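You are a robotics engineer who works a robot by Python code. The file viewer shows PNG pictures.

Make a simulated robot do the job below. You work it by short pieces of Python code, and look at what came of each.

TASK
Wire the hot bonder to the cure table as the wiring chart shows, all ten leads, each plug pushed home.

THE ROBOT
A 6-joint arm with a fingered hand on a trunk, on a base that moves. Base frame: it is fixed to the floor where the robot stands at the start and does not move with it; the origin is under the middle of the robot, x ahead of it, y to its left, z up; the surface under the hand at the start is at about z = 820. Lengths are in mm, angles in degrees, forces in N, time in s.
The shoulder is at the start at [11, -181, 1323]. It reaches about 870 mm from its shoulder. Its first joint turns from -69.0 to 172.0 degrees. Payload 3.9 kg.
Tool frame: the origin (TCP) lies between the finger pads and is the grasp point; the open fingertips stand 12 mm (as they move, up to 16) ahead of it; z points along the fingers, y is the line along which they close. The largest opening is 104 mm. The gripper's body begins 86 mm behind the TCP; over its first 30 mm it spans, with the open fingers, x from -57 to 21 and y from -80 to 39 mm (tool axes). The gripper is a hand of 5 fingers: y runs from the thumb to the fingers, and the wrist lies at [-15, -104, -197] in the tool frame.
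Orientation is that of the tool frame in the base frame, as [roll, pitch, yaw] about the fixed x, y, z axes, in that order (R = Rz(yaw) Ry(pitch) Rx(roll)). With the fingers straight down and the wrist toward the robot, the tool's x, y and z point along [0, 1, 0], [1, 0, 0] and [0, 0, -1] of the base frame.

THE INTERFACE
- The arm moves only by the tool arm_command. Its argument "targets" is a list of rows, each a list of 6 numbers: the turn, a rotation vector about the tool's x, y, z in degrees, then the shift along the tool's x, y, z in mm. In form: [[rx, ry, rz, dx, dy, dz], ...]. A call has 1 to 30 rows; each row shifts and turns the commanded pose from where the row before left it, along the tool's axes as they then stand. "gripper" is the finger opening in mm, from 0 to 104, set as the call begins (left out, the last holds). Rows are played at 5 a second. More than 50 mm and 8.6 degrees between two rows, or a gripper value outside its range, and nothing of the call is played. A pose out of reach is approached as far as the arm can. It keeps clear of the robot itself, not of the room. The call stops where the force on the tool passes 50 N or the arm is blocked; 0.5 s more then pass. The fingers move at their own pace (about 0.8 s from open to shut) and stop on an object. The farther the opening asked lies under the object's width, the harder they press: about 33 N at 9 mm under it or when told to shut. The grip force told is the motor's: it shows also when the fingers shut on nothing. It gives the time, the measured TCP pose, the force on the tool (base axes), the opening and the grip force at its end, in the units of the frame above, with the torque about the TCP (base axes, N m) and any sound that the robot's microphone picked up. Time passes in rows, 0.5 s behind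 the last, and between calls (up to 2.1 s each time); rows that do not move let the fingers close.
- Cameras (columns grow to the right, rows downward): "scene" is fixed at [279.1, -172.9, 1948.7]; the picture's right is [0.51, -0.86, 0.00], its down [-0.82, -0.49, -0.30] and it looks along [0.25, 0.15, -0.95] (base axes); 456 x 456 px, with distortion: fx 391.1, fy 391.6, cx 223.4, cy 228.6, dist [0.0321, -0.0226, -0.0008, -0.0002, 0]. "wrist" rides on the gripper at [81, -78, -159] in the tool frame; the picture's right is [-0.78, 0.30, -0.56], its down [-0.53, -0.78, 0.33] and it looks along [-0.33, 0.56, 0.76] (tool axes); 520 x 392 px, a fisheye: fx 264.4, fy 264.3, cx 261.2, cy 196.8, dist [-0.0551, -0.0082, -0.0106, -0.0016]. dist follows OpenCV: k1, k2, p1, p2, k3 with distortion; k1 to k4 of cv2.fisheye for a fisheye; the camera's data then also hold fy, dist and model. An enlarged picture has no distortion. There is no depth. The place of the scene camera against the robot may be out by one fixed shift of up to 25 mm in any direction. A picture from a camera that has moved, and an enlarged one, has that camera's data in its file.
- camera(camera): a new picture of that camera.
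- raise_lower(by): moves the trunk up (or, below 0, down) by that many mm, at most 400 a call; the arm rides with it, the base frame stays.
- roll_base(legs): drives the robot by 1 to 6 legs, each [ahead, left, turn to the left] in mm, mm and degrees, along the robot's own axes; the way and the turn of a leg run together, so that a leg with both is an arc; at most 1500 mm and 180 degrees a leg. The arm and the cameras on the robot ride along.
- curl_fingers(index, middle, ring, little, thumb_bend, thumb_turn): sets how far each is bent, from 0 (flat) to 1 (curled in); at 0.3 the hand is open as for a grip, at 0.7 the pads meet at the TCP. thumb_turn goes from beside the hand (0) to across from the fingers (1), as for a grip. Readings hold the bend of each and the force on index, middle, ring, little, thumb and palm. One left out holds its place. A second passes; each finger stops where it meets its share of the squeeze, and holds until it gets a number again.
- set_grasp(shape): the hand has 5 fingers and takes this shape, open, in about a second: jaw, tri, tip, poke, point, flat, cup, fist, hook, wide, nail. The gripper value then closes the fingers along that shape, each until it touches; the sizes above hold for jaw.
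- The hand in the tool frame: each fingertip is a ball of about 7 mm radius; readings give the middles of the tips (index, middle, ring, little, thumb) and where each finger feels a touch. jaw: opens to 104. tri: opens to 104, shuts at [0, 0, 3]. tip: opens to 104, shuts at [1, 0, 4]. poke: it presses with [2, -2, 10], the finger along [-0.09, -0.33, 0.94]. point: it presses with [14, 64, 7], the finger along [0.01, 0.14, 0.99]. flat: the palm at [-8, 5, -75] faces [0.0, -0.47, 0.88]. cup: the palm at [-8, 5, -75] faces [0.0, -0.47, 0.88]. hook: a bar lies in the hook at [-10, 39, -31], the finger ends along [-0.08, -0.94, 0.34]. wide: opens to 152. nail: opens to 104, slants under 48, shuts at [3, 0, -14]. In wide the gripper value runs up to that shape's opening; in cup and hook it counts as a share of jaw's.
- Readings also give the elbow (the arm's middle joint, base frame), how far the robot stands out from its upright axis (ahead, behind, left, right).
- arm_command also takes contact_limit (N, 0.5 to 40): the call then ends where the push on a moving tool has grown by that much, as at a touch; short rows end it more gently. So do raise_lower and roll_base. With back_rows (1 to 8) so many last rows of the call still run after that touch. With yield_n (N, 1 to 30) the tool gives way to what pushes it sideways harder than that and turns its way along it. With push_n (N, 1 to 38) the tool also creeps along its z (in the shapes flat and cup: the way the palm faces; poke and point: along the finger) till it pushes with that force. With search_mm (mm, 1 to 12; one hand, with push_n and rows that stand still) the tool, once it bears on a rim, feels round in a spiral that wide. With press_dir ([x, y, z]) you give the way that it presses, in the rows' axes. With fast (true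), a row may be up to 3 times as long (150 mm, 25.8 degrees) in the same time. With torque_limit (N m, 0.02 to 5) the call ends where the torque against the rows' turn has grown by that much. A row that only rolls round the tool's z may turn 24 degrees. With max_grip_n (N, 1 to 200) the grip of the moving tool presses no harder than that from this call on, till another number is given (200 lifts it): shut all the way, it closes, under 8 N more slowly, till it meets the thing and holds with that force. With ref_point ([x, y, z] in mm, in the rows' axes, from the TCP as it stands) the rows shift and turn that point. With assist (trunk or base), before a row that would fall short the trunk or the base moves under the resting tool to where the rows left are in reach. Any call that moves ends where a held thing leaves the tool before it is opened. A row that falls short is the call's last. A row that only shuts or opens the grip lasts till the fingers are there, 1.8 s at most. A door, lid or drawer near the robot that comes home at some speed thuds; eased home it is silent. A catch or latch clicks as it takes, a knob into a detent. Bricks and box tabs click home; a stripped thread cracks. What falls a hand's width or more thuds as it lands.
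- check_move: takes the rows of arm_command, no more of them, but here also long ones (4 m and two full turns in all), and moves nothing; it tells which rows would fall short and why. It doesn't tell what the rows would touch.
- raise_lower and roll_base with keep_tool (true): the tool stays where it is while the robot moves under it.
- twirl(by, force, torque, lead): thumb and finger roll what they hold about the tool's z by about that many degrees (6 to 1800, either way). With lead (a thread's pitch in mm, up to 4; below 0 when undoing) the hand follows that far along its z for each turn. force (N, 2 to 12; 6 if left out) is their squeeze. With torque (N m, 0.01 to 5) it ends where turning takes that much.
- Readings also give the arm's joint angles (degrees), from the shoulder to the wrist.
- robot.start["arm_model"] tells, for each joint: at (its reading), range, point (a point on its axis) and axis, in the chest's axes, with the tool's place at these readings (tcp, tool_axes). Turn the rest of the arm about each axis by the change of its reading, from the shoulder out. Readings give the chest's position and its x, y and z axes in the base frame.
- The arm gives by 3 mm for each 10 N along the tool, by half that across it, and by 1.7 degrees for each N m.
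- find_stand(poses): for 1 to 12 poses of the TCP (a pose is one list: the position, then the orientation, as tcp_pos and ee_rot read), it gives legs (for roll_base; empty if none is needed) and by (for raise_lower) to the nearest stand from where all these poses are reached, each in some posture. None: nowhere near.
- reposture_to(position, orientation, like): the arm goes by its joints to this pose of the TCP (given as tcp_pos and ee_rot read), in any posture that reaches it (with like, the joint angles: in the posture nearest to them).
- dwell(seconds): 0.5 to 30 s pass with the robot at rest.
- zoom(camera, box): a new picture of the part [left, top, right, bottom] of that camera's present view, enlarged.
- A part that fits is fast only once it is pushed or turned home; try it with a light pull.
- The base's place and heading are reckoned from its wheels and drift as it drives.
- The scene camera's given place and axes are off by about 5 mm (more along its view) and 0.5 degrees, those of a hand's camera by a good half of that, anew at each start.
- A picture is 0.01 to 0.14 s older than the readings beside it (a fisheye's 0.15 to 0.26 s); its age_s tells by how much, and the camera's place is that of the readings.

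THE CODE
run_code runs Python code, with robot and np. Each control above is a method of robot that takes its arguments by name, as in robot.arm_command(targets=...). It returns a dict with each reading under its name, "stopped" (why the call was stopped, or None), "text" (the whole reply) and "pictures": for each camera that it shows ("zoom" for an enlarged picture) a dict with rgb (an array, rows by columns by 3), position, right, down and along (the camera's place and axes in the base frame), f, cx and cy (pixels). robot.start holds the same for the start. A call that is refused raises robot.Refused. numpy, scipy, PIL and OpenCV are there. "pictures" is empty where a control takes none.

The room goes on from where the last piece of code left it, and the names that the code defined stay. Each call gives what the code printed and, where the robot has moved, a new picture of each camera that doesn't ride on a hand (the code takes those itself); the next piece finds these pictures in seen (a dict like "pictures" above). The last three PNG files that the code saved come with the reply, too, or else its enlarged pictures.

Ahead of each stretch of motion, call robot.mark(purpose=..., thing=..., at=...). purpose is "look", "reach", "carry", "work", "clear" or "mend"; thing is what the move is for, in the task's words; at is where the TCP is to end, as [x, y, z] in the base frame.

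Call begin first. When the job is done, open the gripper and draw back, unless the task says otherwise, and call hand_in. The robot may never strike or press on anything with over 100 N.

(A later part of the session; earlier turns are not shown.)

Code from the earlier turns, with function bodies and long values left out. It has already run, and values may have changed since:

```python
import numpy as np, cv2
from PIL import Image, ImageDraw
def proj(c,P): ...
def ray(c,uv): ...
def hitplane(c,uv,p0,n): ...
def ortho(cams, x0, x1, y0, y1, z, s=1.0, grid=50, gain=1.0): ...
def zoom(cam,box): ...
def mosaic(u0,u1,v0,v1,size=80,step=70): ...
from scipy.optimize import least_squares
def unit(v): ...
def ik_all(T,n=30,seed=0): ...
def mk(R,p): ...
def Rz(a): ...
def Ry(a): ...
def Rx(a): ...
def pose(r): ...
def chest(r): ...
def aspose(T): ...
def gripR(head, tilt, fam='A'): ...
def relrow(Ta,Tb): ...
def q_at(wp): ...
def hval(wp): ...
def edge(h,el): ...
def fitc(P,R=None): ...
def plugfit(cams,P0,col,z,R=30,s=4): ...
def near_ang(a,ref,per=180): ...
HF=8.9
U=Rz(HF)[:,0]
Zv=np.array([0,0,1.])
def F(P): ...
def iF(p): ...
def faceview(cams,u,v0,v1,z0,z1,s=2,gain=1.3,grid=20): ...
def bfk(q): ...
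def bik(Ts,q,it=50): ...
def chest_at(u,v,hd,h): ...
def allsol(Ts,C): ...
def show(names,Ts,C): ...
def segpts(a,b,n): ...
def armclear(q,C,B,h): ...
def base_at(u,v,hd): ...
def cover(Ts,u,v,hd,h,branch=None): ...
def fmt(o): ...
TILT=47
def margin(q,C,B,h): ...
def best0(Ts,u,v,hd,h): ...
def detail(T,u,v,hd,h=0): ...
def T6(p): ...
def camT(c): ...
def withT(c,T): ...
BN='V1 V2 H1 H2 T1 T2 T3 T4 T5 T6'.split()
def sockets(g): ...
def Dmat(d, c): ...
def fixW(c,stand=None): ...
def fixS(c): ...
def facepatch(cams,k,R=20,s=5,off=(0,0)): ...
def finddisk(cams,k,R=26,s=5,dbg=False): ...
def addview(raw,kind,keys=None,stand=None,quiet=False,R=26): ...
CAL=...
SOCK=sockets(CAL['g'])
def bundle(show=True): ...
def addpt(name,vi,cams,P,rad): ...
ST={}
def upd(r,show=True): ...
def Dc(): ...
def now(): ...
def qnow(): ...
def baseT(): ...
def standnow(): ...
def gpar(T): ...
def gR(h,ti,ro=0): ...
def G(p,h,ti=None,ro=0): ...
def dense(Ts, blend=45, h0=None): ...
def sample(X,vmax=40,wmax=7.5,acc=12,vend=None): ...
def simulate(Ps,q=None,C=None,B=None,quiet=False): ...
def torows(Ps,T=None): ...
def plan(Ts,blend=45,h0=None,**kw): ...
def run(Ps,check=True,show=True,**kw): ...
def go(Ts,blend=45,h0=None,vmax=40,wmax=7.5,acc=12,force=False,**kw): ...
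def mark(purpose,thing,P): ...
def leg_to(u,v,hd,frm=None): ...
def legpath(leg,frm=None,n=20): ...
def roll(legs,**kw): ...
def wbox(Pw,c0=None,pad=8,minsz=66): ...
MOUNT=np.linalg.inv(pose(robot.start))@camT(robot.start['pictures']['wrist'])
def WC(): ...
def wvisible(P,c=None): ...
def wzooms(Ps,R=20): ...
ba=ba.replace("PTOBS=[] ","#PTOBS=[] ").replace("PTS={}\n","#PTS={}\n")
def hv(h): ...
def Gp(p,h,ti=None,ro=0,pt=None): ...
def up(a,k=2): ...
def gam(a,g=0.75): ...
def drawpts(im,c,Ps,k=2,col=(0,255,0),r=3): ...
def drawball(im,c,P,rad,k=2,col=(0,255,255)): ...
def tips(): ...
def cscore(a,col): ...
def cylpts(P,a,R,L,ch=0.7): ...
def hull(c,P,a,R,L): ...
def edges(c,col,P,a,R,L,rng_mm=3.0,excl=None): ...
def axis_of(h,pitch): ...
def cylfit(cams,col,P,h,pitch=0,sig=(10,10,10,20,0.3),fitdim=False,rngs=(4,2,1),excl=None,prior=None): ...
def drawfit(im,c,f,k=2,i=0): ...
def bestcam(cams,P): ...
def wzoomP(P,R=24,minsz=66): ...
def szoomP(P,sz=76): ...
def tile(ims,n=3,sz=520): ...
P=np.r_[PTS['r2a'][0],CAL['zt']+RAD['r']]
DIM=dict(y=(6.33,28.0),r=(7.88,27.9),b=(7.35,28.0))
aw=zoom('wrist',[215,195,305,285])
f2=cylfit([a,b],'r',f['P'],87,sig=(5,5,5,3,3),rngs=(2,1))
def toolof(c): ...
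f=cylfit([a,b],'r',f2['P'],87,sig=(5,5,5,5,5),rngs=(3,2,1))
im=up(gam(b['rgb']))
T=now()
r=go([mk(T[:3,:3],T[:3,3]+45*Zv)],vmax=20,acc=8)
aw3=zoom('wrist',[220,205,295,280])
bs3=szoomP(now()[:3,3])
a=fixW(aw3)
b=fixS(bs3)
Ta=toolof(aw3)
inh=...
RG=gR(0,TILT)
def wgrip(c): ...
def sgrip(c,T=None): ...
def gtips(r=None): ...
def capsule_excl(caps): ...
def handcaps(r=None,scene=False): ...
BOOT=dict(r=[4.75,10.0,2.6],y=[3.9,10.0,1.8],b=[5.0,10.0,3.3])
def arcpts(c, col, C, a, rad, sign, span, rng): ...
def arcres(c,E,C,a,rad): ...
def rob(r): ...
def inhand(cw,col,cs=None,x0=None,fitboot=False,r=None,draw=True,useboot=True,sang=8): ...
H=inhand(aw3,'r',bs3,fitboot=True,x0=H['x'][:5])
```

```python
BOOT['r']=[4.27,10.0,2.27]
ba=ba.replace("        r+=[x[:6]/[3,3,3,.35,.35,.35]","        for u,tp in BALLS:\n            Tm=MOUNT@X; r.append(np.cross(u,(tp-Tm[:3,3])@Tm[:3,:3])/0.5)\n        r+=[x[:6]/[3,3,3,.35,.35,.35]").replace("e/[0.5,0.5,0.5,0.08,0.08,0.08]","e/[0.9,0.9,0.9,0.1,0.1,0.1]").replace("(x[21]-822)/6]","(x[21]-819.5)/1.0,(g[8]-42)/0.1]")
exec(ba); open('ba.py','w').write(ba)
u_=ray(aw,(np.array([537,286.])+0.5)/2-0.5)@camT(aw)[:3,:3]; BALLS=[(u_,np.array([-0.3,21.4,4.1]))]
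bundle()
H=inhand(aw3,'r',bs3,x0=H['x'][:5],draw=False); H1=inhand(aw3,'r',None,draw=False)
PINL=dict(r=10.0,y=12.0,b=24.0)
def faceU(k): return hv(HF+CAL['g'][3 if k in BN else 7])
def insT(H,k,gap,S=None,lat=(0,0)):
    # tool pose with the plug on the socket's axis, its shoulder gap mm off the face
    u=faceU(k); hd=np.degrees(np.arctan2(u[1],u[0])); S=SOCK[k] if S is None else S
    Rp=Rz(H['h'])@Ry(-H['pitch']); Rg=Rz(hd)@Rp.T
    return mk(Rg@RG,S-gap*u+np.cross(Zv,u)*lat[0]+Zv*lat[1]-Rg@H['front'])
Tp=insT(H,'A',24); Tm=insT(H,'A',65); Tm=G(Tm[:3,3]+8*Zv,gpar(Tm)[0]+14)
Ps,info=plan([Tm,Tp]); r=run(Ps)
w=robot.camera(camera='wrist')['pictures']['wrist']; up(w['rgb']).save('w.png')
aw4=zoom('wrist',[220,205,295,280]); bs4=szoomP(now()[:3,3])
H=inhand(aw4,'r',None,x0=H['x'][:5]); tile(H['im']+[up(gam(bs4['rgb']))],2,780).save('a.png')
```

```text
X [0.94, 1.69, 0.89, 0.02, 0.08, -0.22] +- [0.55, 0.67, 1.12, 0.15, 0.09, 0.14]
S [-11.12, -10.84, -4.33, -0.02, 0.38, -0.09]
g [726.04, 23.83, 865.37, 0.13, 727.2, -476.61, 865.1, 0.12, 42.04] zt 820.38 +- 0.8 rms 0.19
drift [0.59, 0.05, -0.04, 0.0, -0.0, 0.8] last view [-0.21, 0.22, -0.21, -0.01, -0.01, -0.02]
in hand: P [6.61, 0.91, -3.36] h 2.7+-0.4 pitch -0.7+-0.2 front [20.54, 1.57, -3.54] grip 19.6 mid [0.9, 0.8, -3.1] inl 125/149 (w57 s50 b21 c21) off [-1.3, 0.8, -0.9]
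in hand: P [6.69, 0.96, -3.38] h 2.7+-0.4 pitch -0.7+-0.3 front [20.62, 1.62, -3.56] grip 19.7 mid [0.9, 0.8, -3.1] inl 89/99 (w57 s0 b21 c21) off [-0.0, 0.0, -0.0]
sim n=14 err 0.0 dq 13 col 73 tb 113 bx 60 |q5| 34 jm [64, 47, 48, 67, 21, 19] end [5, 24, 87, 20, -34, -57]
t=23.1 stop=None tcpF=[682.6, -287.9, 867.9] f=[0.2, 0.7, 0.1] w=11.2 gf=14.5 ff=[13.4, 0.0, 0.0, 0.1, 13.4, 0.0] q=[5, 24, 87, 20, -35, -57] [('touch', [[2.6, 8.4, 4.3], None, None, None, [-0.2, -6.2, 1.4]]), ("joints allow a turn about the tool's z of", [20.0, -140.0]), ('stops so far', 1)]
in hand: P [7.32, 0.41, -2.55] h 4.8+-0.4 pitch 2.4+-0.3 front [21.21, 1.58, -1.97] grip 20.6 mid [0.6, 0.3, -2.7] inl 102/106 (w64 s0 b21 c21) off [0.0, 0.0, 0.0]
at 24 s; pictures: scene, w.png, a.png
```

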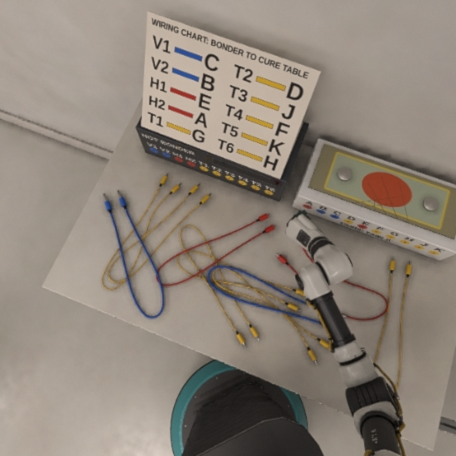

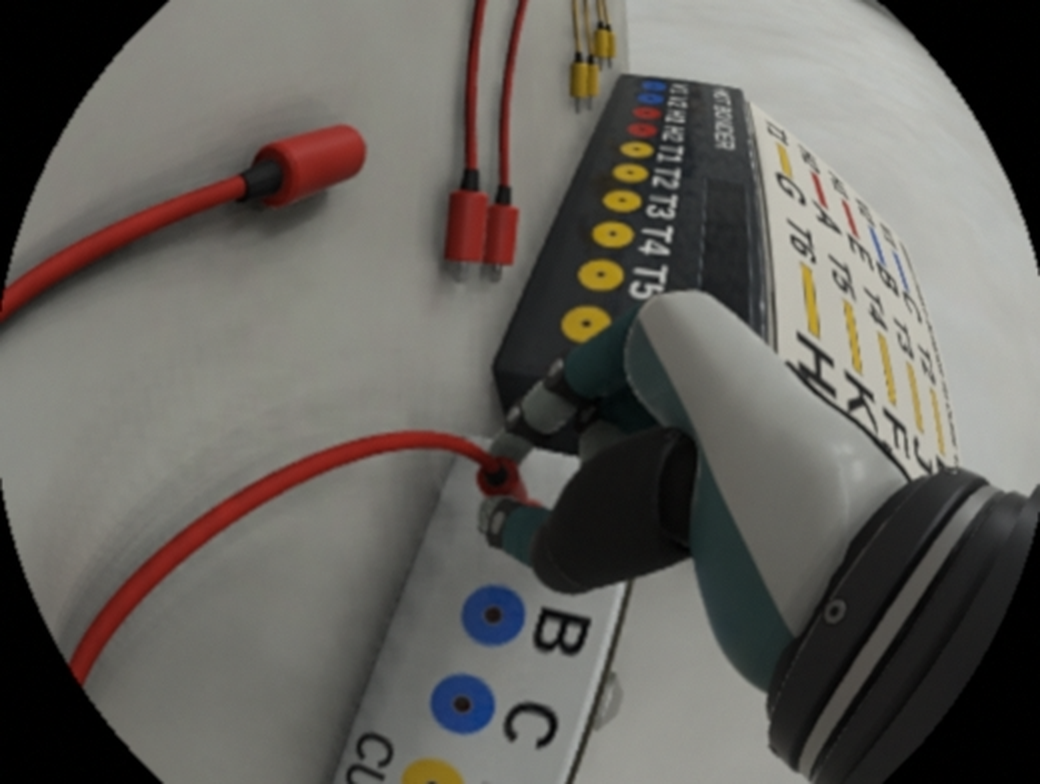

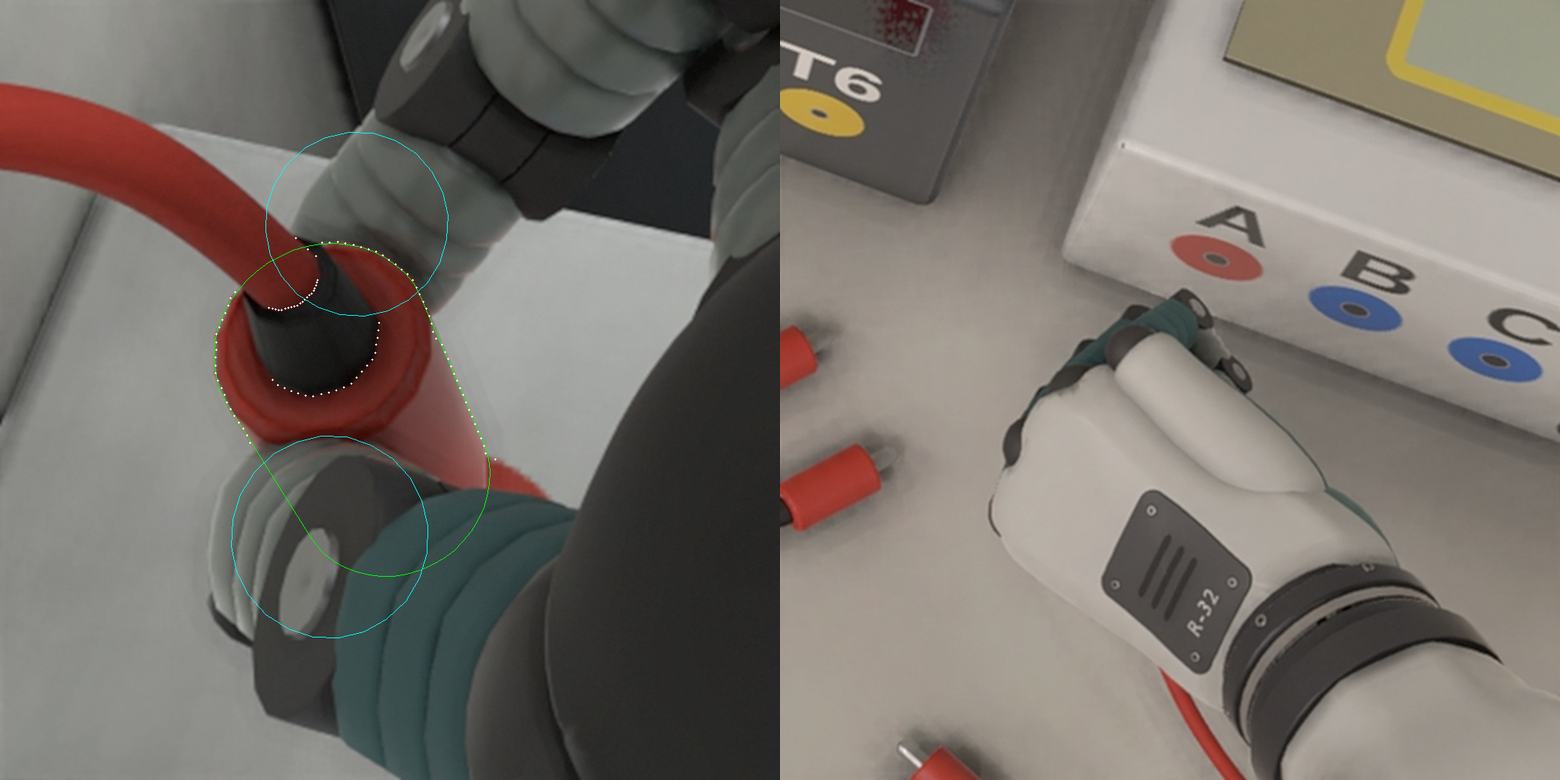

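```python
loc=r'''
def sockview(near,n=9,keys=None,R=26):
    ks=[k for k in sorted(keys or SOCK,key=lambda k:np.linalg.norm(SOCK[k]-near)) if wvisible(SOCK[k])][:n]
    Ws=wzooms([SOCK[k] for k in ks],R=24); return Ws,ks
def truetool(v): return CAL['D'][v['stand']]@v['T']@T6(v.get('e',np.zeros(6)))@np.linalg.inv(MOUNT)
def pnp(v,newstand=False):
    # the camera's error in this view, and (after a base move) the drift of the stand
    st=v['stand']; X=T6(CAL['X']); d0=CAL['d'][st].copy()
    P=np.array([SOCK[k] for k in v['ob']]); u=np.array([o[0] for o in v['ob'].values()]); n=np.array([o[2] for o in v['ob'].values()])
    def f(x):
        d=d0+np.r_[x[6:8],0,0,0,x[8]]; T=Dmat(d,CAL['c'][st])@v['T']@T6(x[:6])@X
        r=(np.cross(u,(P-T[:3,3])@T[:3,:3])/(0.15*(90/n[:,None])**1.5)).ravel()
        return np.r_[rob(r/2)*2,x[:6]/[.9,.9,.9,.1,.1,.1],x[6:]/([20,20,2] if newstand else [.3,.3,.03])]
    s=least_squares(f,np.zeros(9),loss='linear'); v['e']=s.x[:6].copy()
    CAL['d'][st]=d0+np.r_[s.x[6:8],0,0,0,s.x[8]]; CAL['D'][st]=Dmat(CAL['d'][st],CAL['c'][st])
    print('pnp e',np.round(s.x[:6],2).tolist(),'drift change',np.round(s.x[6:],2).tolist(),'worst',round(float(np.abs(s.fun[:-9]).max()),1),'n',len(P))
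    return truetool(v)
'''
open('loc.py','w').write(loc); exec(loc)
Ws,ks=sockview(SOCK['A'],n=10); v=addview(Ws,'W',keys=[k for k in ks if k!='A'])
bundle(); Tt=truetool(v)
H=inhand(aw4,'r',None,x0=H['x'][:5],draw=False)
def report(Tt,H,k):
    Gm=Tt@mk(RG.T,np.zeros(3)); fr=(Gm@np.r_[H['front'],1])[:3]; a=Gm[:3,:3]@H['a']; u=faceU(k); vv=np.cross(Zv,u); tip=fr+a*PINL[H['col']]
    o=lambda p:np.round([(p-SOCK[k])@u,(p-SOCK[k])@vv,(p-SOCK[k])[2]],2).tolist()
    print(k,'shoulder',o(fr),'tip',o(tip),'yaw %.1f pitch %.1f'%(np.degrees(np.arctan2(a@vv,a@u)),np.degrees(np.arcsin(a[2]))))
    return np.array(o(fr)),np.array(o(tip))
report(Tt,H,'A'); print(np.linalg.inv(now())@Tt[:,3])
```

```text
B:(-0.1,-0.3) r13.7 n90; C:(-0.4,-0.4) r13.7 n90; T6:(1.1,0.3) r13.7 n78; T5:(1.5,0.4) r13.7 n90; T4:(1.8,0.6) r13.7 n90; T3:(2.2,0.7) r13.8 n90; T2:(2.6,0.8) r13.8 n90; T1:(3.0,1.0) r13.8 n90; H2:(3.4,1.1) r13.8 n90; 
X [1.05, 1.95, 1.47, 0.09, 0.02, -0.33] +- [0.52, 0.6, 0.96, 0.13, 0.07, 0.1]
S [-10.36, -10.54, -3.61, -0.04, 0.33, -0.22]
g [724.92, 24.09, 865.26, 0.27, 727.32, -475.97, 864.94, 0.26, 42.0] zt 820.24 +- 0.73 rms 0.21
drift [0.67, 0.05, -0.04, -0.0, -0.0, 0.81] last view [0.11, 0.03, 0.83, -0.01, -0.04, -0.06]
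in hand: P [7.6, 0.61, -2.66] h 4.9+-0.4 pitch 2.4+-0.3 front [21.49, 1.8, -2.08] grip 20.9 mid [0.6, 0.3, -2.7] inl 100/106 (w64 s0 b21 c21) off [-0.0, -0.0, -0.0]
A shoulder [-23.62, 0.28, 0.01] tip [-13.65, 0.69, 0.56] yaw 2.4 pitch 3.2
[ 1.8 -0.1 -0.3  1. ]
at 24 s; pictures: 329_zoom.png, 330_zoom.png, 331_zoom.png
```

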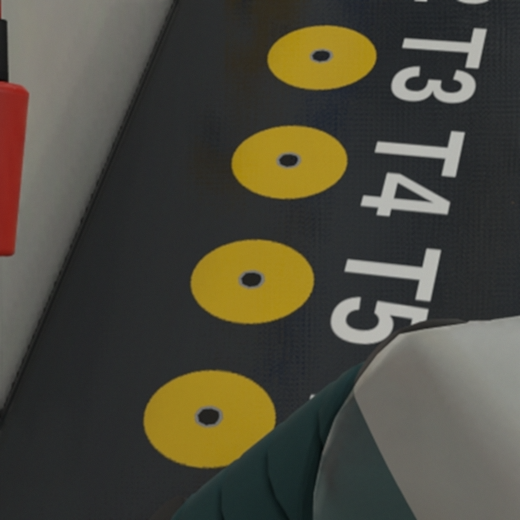

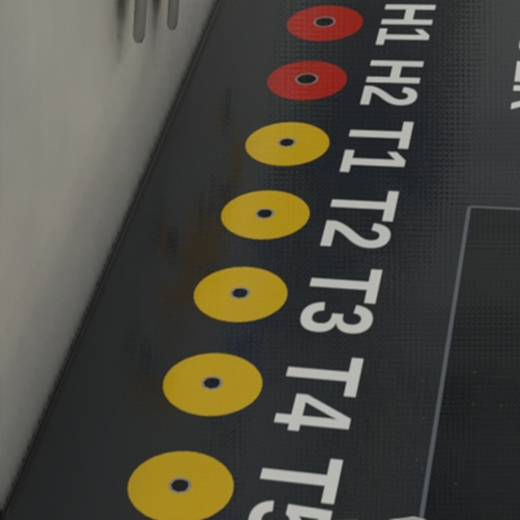

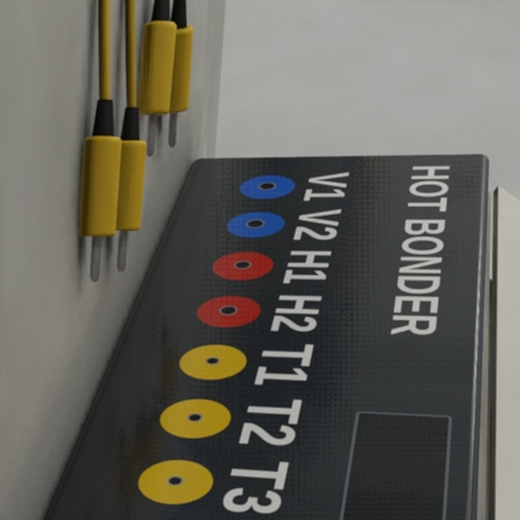

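```python
mark('work','first plug of the right red lead, into socket A',insT(H,'A',0)[:3,3])
Ps=[insT(H,'A',g_) for g_ in (19,15,12,9,6,3,0,-1.5)]
rows=torows(Ps,Tt); print(np.round(rows,2))
r0=ST['r']; r=upd(robot.arm_command(targets=rows,contact_limit=6)); print(r['text'])
Tt2=Tt@np.linalg.inv(pose(r0))@pose(r)
aw5=zoom('wrist',[220,205,295,280]); H2=inhand(aw5,'r',None,x0=H['x'][:5]); report(Tt2,H2,'A'); H2['im'][0].save('a.png')
```

```text
[[ 2.   3.1  1.3 -4.   0.8  2.7]
 [-0.   0.  -0.  -2.8  0.3  2.8]
 [-0.   0.  -0.  -2.1  0.2  2.1]
 [-0.   0.  -0.  -2.1  0.2  2.1]
 [-0.   0.  -0.  -2.1  0.2  2.1]
 [-0.   0.  -0.  -2.1  0.2  2.1]
 [-0.   0.  -0.  -2.1  0.2  2.1]
 [-0.   0.  -0.  -1.1  0.1  1.1]]
t=25.7 stop=stopped in row 8: the force on the tool changed by as much as was asked; the commanded pose now lies on the row's line, as far along as the tool got tcpF=[702.1, -286.1, 868.7] f=[-1.1, 1.9, -1.9] w=10.1 gf=32.5 ff=[31.0, 0.1, 0.1, 0.0, 28.4, 0.0] q=[10, 25, 83, 22, -38, -56] [('touch', [[0.9, 9.3, 4.2], None, None, None, [0.1, -5.2, 1.9]]), ("joints allow a turn about the tool's z of", [20.0, -150.0]), ('stops so far', 1), ('stopped in row 8', "the force on the tool changed by as much as was asked; the commanded pose now lies on the row's line, as far along as the tool got")]
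t: 25.7
tcp_pos: [740.1, -183.8, 868.7]
ee_rot: [-179.3, 44.7, -176.0]
wrist_force: [-1.4, 1.7, -1.9]
moment: [0.01, 0.02, 0.09]
width: 10.1
gripper_force: 32.5
shape: tip
bend: [0.66, 1.0, 1.0, 1.0, 0.66, 1.0]
finger forces: [31.0, 0.1, 0.1, 0.0, 28.4, 0.0]
fingertips: [[0.4, 11.3, 2.6], [-8.9, -2.5, -58.3], [-24.8, -4.4, -65.1], [-37.3, -5.0, -70.2], [-0.1, -10.8, 1.9]]
touch: [[0.9, 9.3, 4.2], -, -, -, [0.1, -5.2, 1.9]]
joint angles: [9.8, 24.6, 0.0, 82.8, 21.7, -38.1, -56.3]
elbow: [370.4, -488.9, 1028.7]
joints allow a turn about the tool's z of: [20.0, -150.0]
trunk travel left (down, up): [-425.0, 32.0]
robot x, y, heading: [54.1, -381.4, 54.9]
stands out: [576.0, 310.0, 284.0, 467.0]
chest position: [43.2, -404.6, 1323.5]
chest axes: [[0.5731, 0.8194, -0.0042], [-0.8194, 0.5732, 0.0028], [0.0047, 0.0019, 1.0]]
stops so far: 1
stopped in row 8: the force on the tool changed by as much as was asked; the commanded pose now lies on the row's line, as far along as the tool got
in hand: P [6.44, 1.09, -2.7] h 4.4+-0.4 pitch 2.0+-0.4 front [20.34, 2.15, -2.23] grip 18.9 mid [1.5, 0.2, -1.6] inl 87/90 (w48 s0 b21 c21) off [0.0, 0.0, 0.0]
A shoulder [-5.43, 1.39, -0.48] tip [4.57, 1.32, -0.56] yaw -0.4 pitch -0.4
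at 26 s; pictures: scene, a.png
```

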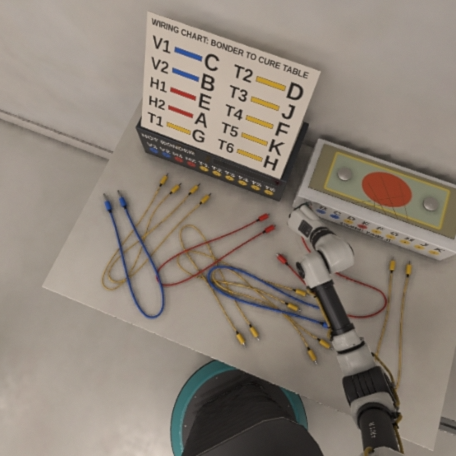

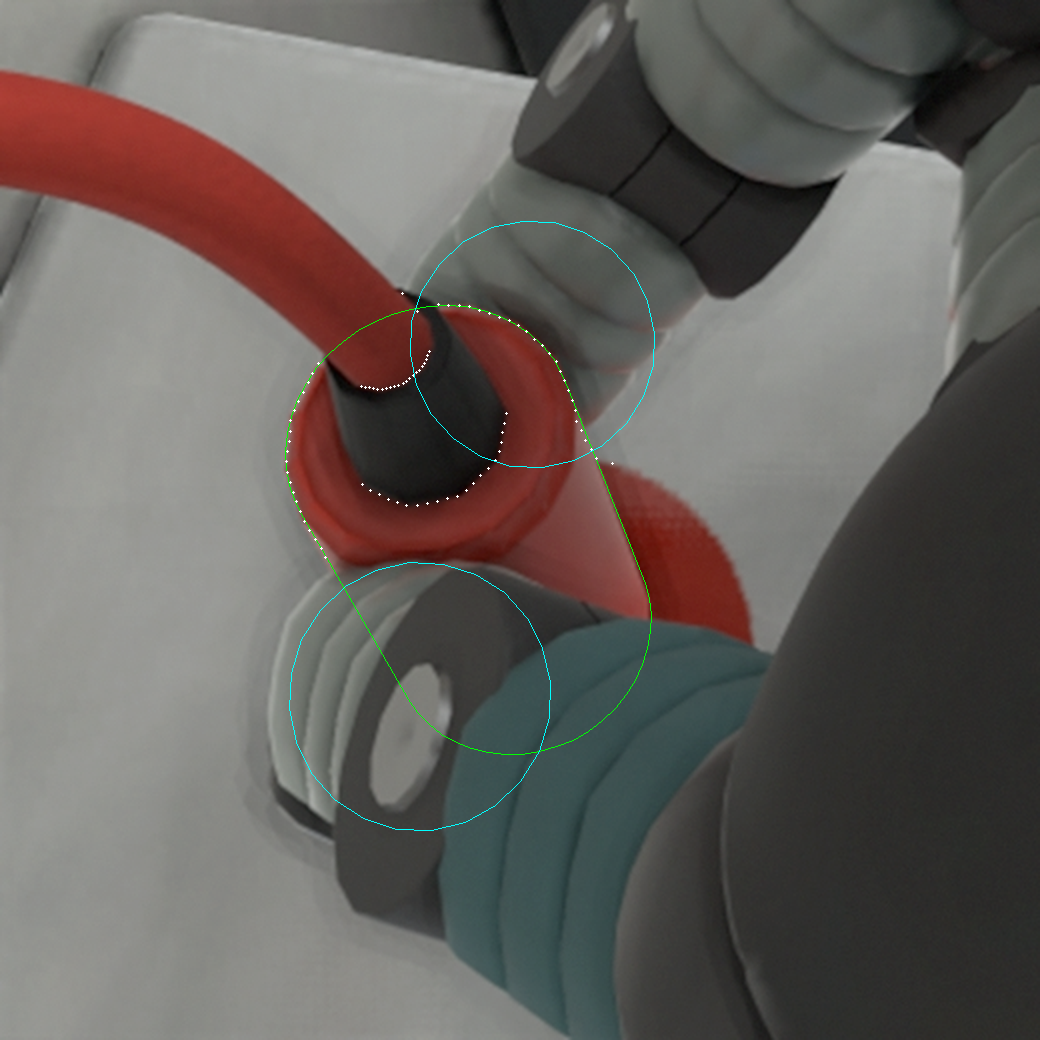

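```python
def tooldir(Tt,k): return [float(x) for x in Tt[:3,:3].T@faceU(k)]
pd=tooldir(Tt2,'A')
r=upd(robot.arm_command(targets=[[0]*6]*6,push_n=15,press_dir=pd)); print(r['text'])
Tt2=Tt@np.linalg.inv(pose(r0))@pose(r)
aw5=zoom('wrist',[220,205,295,280]); H2=inhand(aw5,'r',None,x0=H['x'][:5]); report(Tt2,H2,'A'); H2['im'][0].save('a.png')
Ws,ks=sockview(SOCK['A'],n=8); v=addview(Ws,'W',keys=[k for k in ks if k!='A']); Tt3=pnp(v); report(Tt3,H2,'A')
up(gam(szoomP(SOCK['A'])['rgb'])).save('b.png')
```

```text
t=27.4 stop=None tcpF=[706.2, -285.7, 867.6] f=[-10.3, 3.2, 0.2] w=10.2 gf=32.9 ff=[32.8, 0.0, 0.0, 0.0, 29.7, 0.1] q=[11, 25, 81, 23, -38, -57] [('mean force', [-9.76, 1.11, -0.32]), ('touch', [[0.7, 8.8, 3.7], None, None, None, [0.9, -5.8, 1.8]]), ("joints allow a turn about the tool's z of", [20.0, -160.0]), ('heard', 'snap'), ('stops so far', 1)]
t: 27.4
tcp_pos: [744.1, -182.8, 867.6]
ee_rot: [-179.5, 44.4, -176.0]
wrist_force: [-10.7, 1.6, 0.2]
mean force: [-9.76, 1.11, -0.32]
moment: [-0.01, 0.03, 0.05]
width: 10.2
gripper_force: 32.9
shape: tip
bend: [0.66, 1.0, 1.0, 1.0, 0.66, 1.0]
finger forces: [32.8, 0.0, 0.0, 0.0, 29.7, 0.1]
fingertips: [[1.7, 12.3, 3.1], [-8.9, -2.5, -58.3], [-24.8, -4.4, -65.1], [-37.3, -5.0, -70.2], [1.6, -10.1, 1.6]]
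touch: [[0.7, 8.8, 3.7], -, -, -, [0.9, -5.8, 1.8]]
joint angles: [11.0, 24.9, 0.0, 81.2, 23.3, -37.8, -57.4]
elbow: [376.1, -482.3, 1033.9]
joints allow a turn about the tool's z of: [20.0, -160.0]
trunk travel left (down, up): [-425.0, 32.0]
robot x, y, heading: [54.1, -381.4, 54.9]
stands out: [580.0, 309.0, 284.0, 471.0]
chest position: [42.0, -405.0, 1321.0]
chest axes: [[0.5732, 0.8194, -0.0036], [-0.8194, 0.5732, 0.0018], [0.0035, 0.002, 1.0]]
heard: snap
stops so far: 1
in hand: P [5.48, 1.13, -2.38] h 3.7+-0.4 pitch 5.4+-0.4 front [19.34, 2.03, -1.07] grip 18.8 mid [0.6, 1.1, -2.8] inl 76/85 (w43 s0 b21 c21) off [-0.0, -0.0, -0.0]
A shoulder [-2.3, 1.83, -0.48] tip [7.69, 1.68, -0.01] yaw -0.8 pitch 2.7
B:(0.4,-0.4) r13.5 n90; C:(0.7,-0.4) r13.5 n90; T6:(-1.2,-0.4) r13.5 n90; T5:(-1.6,-0.3) r13.5 n90; T4:(-2.0,-0.3) r13.5 n90; T3:(-2.4,-0.3) r13.5 n90; T2:(-2.9,-0.2) r13.5 n90; 
pnp e [0.39, -0.24, -1.79, 0.03, 0.01, -0.03] drift change [-0.16, -0.09, -0.0] worst 0.3 n 7
A shoulder [-1.53, 0.08, 1.93] tip [8.46, -0.09, 2.42] yaw -1.0 pitch 2.8
at 27 s; pictures: scene, a.png, b.png
```

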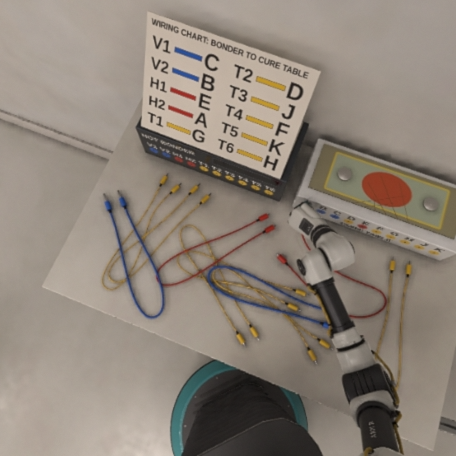

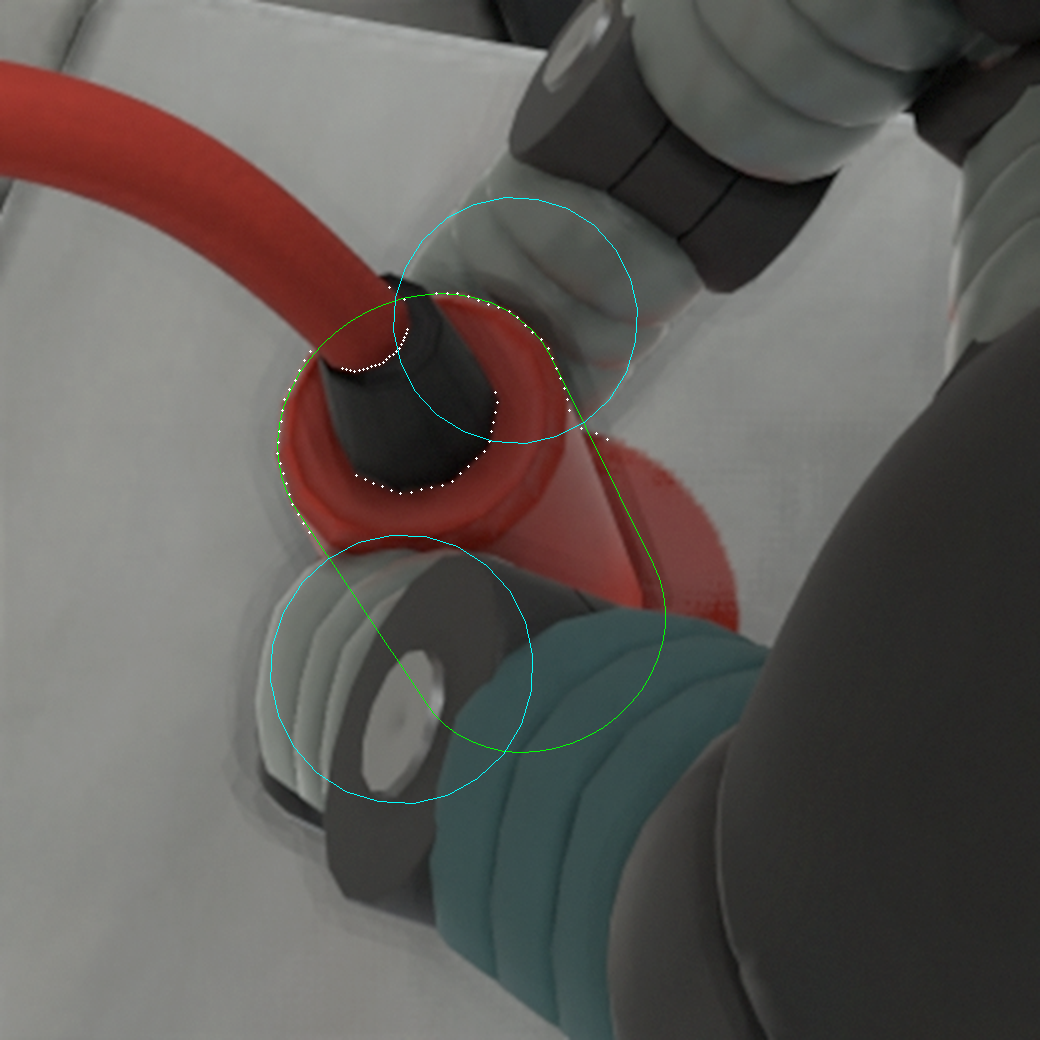

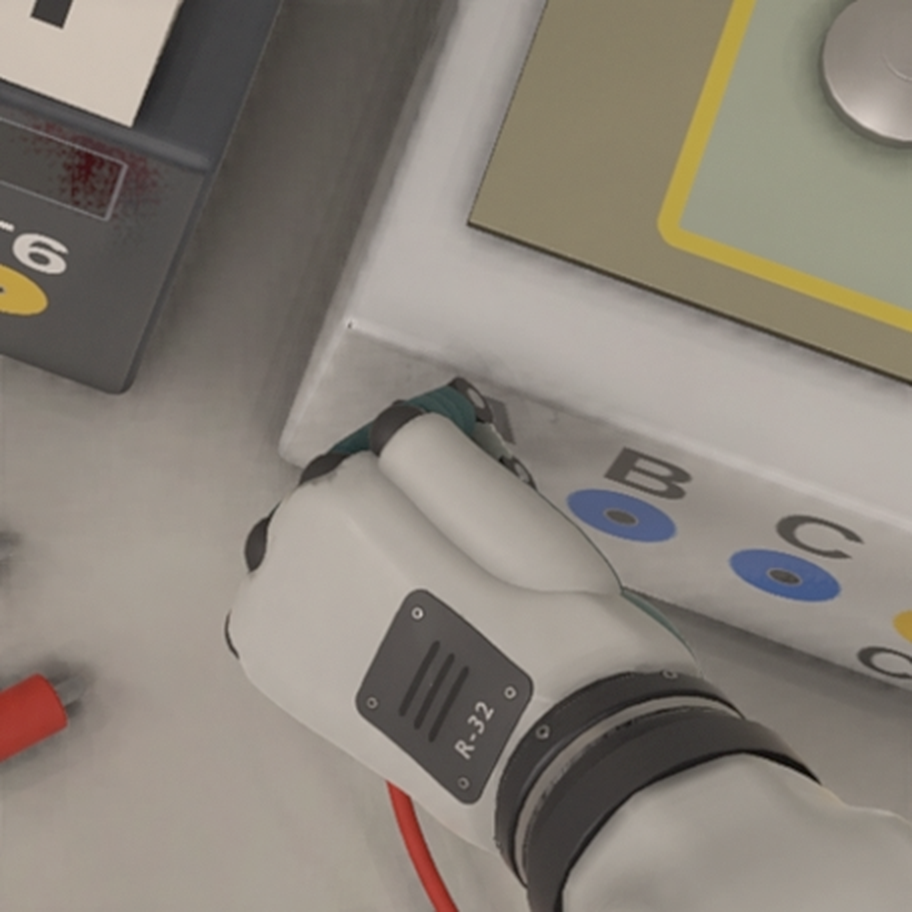

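```python
u0=F(now()[:3,3])[0]
r=upd(robot.arm_command(targets=[[0]*6]*4,push_n=15,press_dir=pd)); u1=F(now()[:3,3])[0]
r=upd(robot.arm_command(targets=[[0]*6]*7,push_n=3,press_dir=[-x for x in pd])); u2=F(now()[:3,3])[0]
print(u0,u1,u2,r['fingertips'])
aw5=zoom('wrist',[220,205,295,280]); H2=inhand(aw5,'r',None,x0=H['x'][:5]); H2['im'][0].save('a.png')
Ws,ks=sockview(SOCK['A'],n=8); v=addview(Ws,'W',keys=[k for k in ks if k!='A']); Tt3=pnp(v); report(Tt3,H2,'A')
```

```text
t=28.4 stop=None tcpF=[706.7, -286.9, 869.1] f=[-15.4, 3.4, 0.1] w=10.2 gf=33.1 ff=[33.1, 0.0, 0.0, 0.1, 30.4, 0.0] q=[11, 25, 81, 24, -38, -58] [('mean force', [-12.24, 1.18, -0.64]), ('touch', [[1.2, 8.7, 4.9], None, None, None, [2.4, -5.9, 2.2]]), ("joints allow a turn about the tool's z of", [20.0, -160.0]), ('stops so far', 1)]
t=29.9 stop=None tcpF=[705.2, -286.1, 869.4] f=[4.1, 3.0, -2.1] w=9.9 gf=33.3 ff=[30.4, 0.1, 0.0, 0.1, 28.0, 0.0] q=[10, 25, 82, 22, -38, -57] [('mean force', [1.73, 2.66, -1.3]), ('touch', [[0.0, 8.8, 4.6], None, None, None, [-0.1, -6.6, 2.2]]), ("joints allow a turn about the tool's z of", [20.0, -150.0]), ('the trunk leant on something, up to 8 N', ''), ('stops so far', 1)]
706.013332768926 706.6645293932912 705.1649372139906 [[1.4, 12.3, 4.0], [-8.9, -2.5, -58.3], [-24.8, -4.4, -65.1], [-37.3, -5.0, -70.2], [-1.4, -10.2, 2.6]]
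in hand: P [7.65, 1.44, -2.23] h 4.5+-0.4 pitch 2.0+-0.5 front [21.55, 2.55, -1.74] grip 19.2 mid [2.4, 1.1, -2.3] inl 83/88 (w46 s0 b21 c21) off [0.0, 0.0, -0.0]
B:(-0.4,1.2) r13.6 n90; C:(-0.3,1.1) r13.6 n90; T6:(-0.8,1.4) r13.6 n90; T5:(-0.9,1.5) r13.6 n90; T4:(-1.1,1.6) r13.6 n90; T3:(-1.4,1.6) r13.6 n90; T2:(-1.6,1.7) r13.6 n90; 
pnp e [-0.88, -0.34, 0.19, 0.05, -0.06, -0.05] drift change [-0.02, 0.01, 0.01] worst 0.2 n 7
A shoulder [-0.32, -0.12, 0.7] tip [9.68, -0.17, 0.67] yaw -0.3 pitch -0.1
at 30 s; pictures: scene, a.png
```

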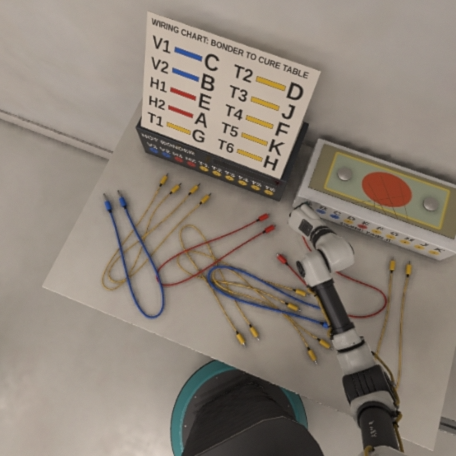

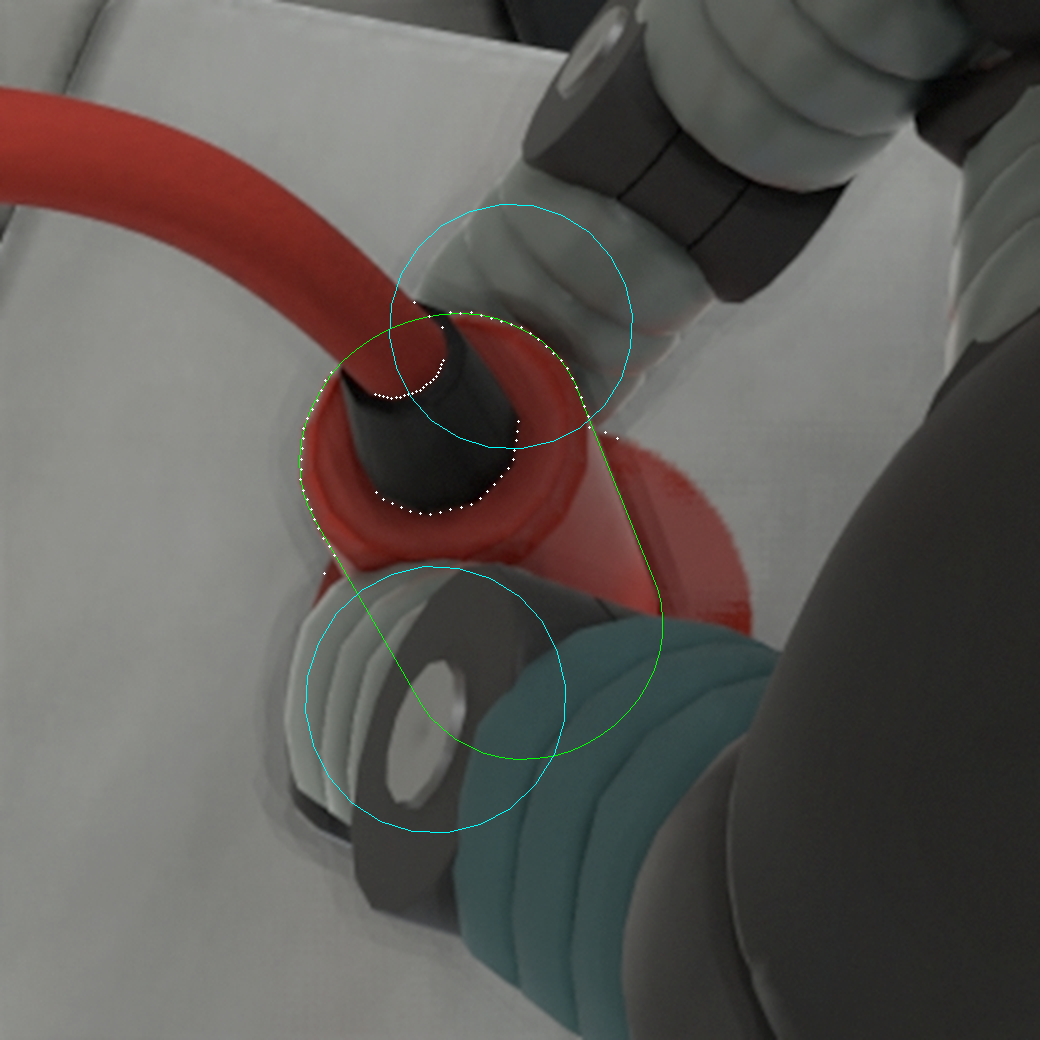

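```python
print(r['text'])
a=fixS(zoom('scene',[160,296,320,456])); im=up(gam(a['rgb'],0.55))
B=baseT()
for z,col in ((820,(255,0,0)),(1080,(0,255,0))):
    pts=np.array([[x,y,z,1] for x,y in ((165,165),(165,-165),(-165,-165),(-165,165),(165,165))])@B.T
    d=ImageDraw.Draw(im); d.line([tuple(u) for u in proj(a,pts[:,:3])*2],fill=col)
drawpts(im,a,[iF([232,v,820]) for v in range(-600,-100,50)],col=(0,0,255))
im.save('a.png')
for uv in [(100,30),(400,165),(700,290)]: pass
```

```text
t: 29.9
tcp_pos: [743.3, -183.2, 869.4]
ee_rot: [-179.1, 44.8, -175.9]
wrist_force: [3.6, 3.6, -2.1]
mean force: [1.73, 2.66, -1.3]
moment: [-0.01, 0.03, 0.07]
width: 9.9
gripper_force: 33.3
shape: tip
bend: [0.66, 1.0, 1.0, 1.0, 0.66, 1.0]
finger forces: [30.4, 0.1, 0.0, 0.1, 28.0, 0.0]
fingertips: [[1.4, 12.3, 4.0], [-8.9, -2.5, -58.3], [-24.8, -4.4, -65.1], [-37.3, -5.0, -70.2], [-1.4, -10.2, 2.6]]
touch: [[0.0, 8.8, 4.6], -, -, -, [-0.1, -6.6, 2.2]]
joint angles: [10.1, 24.6, 0.0, 82.3, 21.8, -37.8, -56.6]
elbow: [372.9, -487.5, 1030.3]
joints allow a turn about the tool's z of: [20.0, -150.0]
the trunk leant on something, up to 8 N
trunk travel left (down, up): [-425.0, 32.0]
robot x, y, heading: [54.1, -381.5, 54.9]
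stands out: [578.0, 309.0, 284.0, 471.0]
chest position: [44.8, -403.8, 1322.2]
chest axes: [[0.5732, 0.8194, -0.0052], [-0.8194, 0.5732, 0.0036], [0.006, 0.0022, 1.0]]
stops so far: 1
at 30 s; pictures: a.png
```

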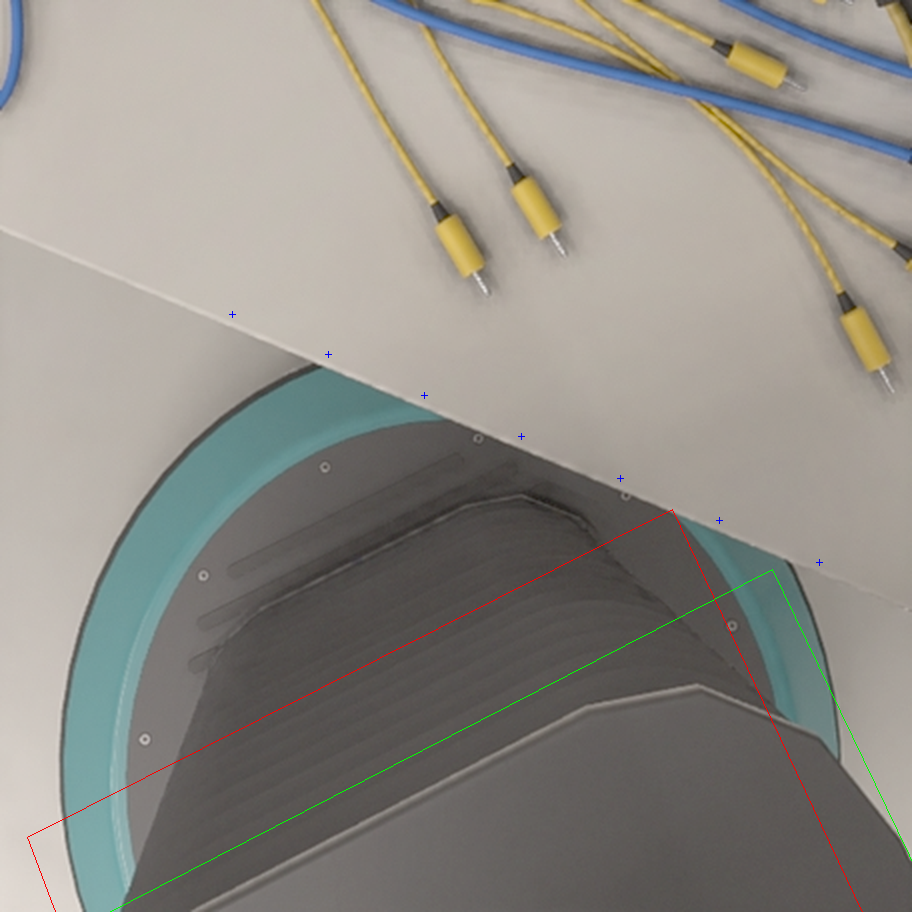

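```python
def armclear(q,C,B,h):
    R,p,ax,pt=bfk(q); Wd=lambda P:P@C[:3,:3].T+C[:3,3]
    sh=Wd(pt[:,1]); el=Wd(pt[:,2]); wr=Wd(pt[:,4])
    a5=ax[:,3]@C[:3,:3].T; p5=Wd(pt[:,3]); w0=p5+a5*np.sum((wr-p5)*a5,1)[:,None]
    Rw=C[:3,:3]@R; tcp=Wd(p); cam=tcp+Rw@np.array([85,-85,-168.])
    P=np.concatenate([segpts(sh,el,6)[:,2:],segpts(el,w0,6),wr[:,None],cam[:,None],(tcp+Rw@np.array([-15,-30,-110.]))[:,None]],1)
    rad=np.array([50,50,50,55]+[55,45,42,42,45,50]+[50,22,45.])
    Pb=(P-B[:3,3])@B[:3,:3]
    d=np.stack([np.abs(Pb[...,0])-140,np.abs(Pb[...,1])-140],-1); dxy=np.linalg.norm(np.maximum(d,0),axis=-1)+np.minimum(d.max(-1),0)-15
    dz=Pb[...,2]-(1060+h); col=np.where((dxy>0)&(dz>0),np.hypot(dxy,dz),np.maximum(dxy,dz))-rad
    Pf=F(P)
    def box(lo,hi): return np.linalg.norm(np.maximum(np.maximum(np.array(lo)-Pf,Pf-np.array(hi)),0),axis=-1)-rad
    tb=box([226,-790,0],[1000,352,845]); bx=np.minimum(box([724,-205,0],[950,252,972]),box([727,-702,0],[950,-246,925]))
    return col.min(1),tb[:,:11].min(1),bx.min(1)
def umax(hd): return 226-20-165*(abs(np.cos(np.radians(hd)))+abs(np.sin(np.radians(hd))))
print(umax(47))
T=now(); Tr=mk(T[:3,:3],T[:3,3]-55*U+60*Zv)
mark('clear','first plug of the right red lead',Tr[:3,3])
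Ps=[T,T]+sample(dense([T,mk(T[:3,:3],T[:3,3]-12*U+22*Zv),Tr]),vmax=25,acc=7); simulate(Ps)
r=run(Ps,gripper=27)
mark('mend','the base, away from the table edge',now()[:3,3]-22*U)
s_=standnow(); r=roll([leg_to(-27,s_[1],s_[2])]); print(r['text'][-300:])
def sview(x0=200,x1=900,y0=-650,y1=450,s=1.3,box=(36,456,100,456),name='o.png'):
    global MSr
    MSr=mosaic(*box,size=110,step=98); ortho([fixS(c) for c in MSr],x0,x1,y0,y1,827,s=s,gain=1.3).save(name)
b=fixS(szoomP(SOCK['A']-40*U)); up(gam(b['rgb'])).save('b.png')
w=robot.camera(camera='wrist')['pictures']['wrist']; up(w['rgb']).save('w.png')
```

```text
-27.20309017747536
sim n=9 err 0.0 dq 5 col 90 tb 124 bx 52 |q5| 38 jm [68, 48, 42, 141, 66, 115] end [2, 26, 102, 16, -49, -46]
t=33.8 stop=None tcpF=[647.7, -287.1, 927.1] f=[-0.5, -0.0, 0.1] w=26.5 gf=0.0 ff=[0.0, 0.0, 0.0, 0.0, 0.0, 0.1] q=[2, 26, 103, 15, -49, -46] [("joints allow a turn about the tool's z of", [200.0, -130.0]), ('stops so far', 1)]
t=35.2 stop=None tcpF=[624.9, -286.7, 929.0] f=[-1.0, 0.3, -0.5] w=26.5 gf=0.0 ff=[0.0, 0.0, 0.0, 0.1, 0.0, 0.0] q=[2, 26, 103, 15, -49, -46] [('stops so far', 1)]
stand [ -24.4 -382.    47.1]
ow: [330.0, -526.1, 1027.5]
trunk travel left (down, up): [-425.0, 32.0]
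robot x, y, heading: [34.5, -380.9, 55.2]
stands out: [546.0, 308.0, 284.0, 435.0]
chest position: [20.8, -409.2, 1322.4]
chest axes: [[0.5734, 0.8192, -0.0031], [-0.8192, 0.5735, 0.0023], [0.0036, 0.0013, 1.0]]
stops so far: 1
at 35 s; pictures: scene, b.png, w.png
```

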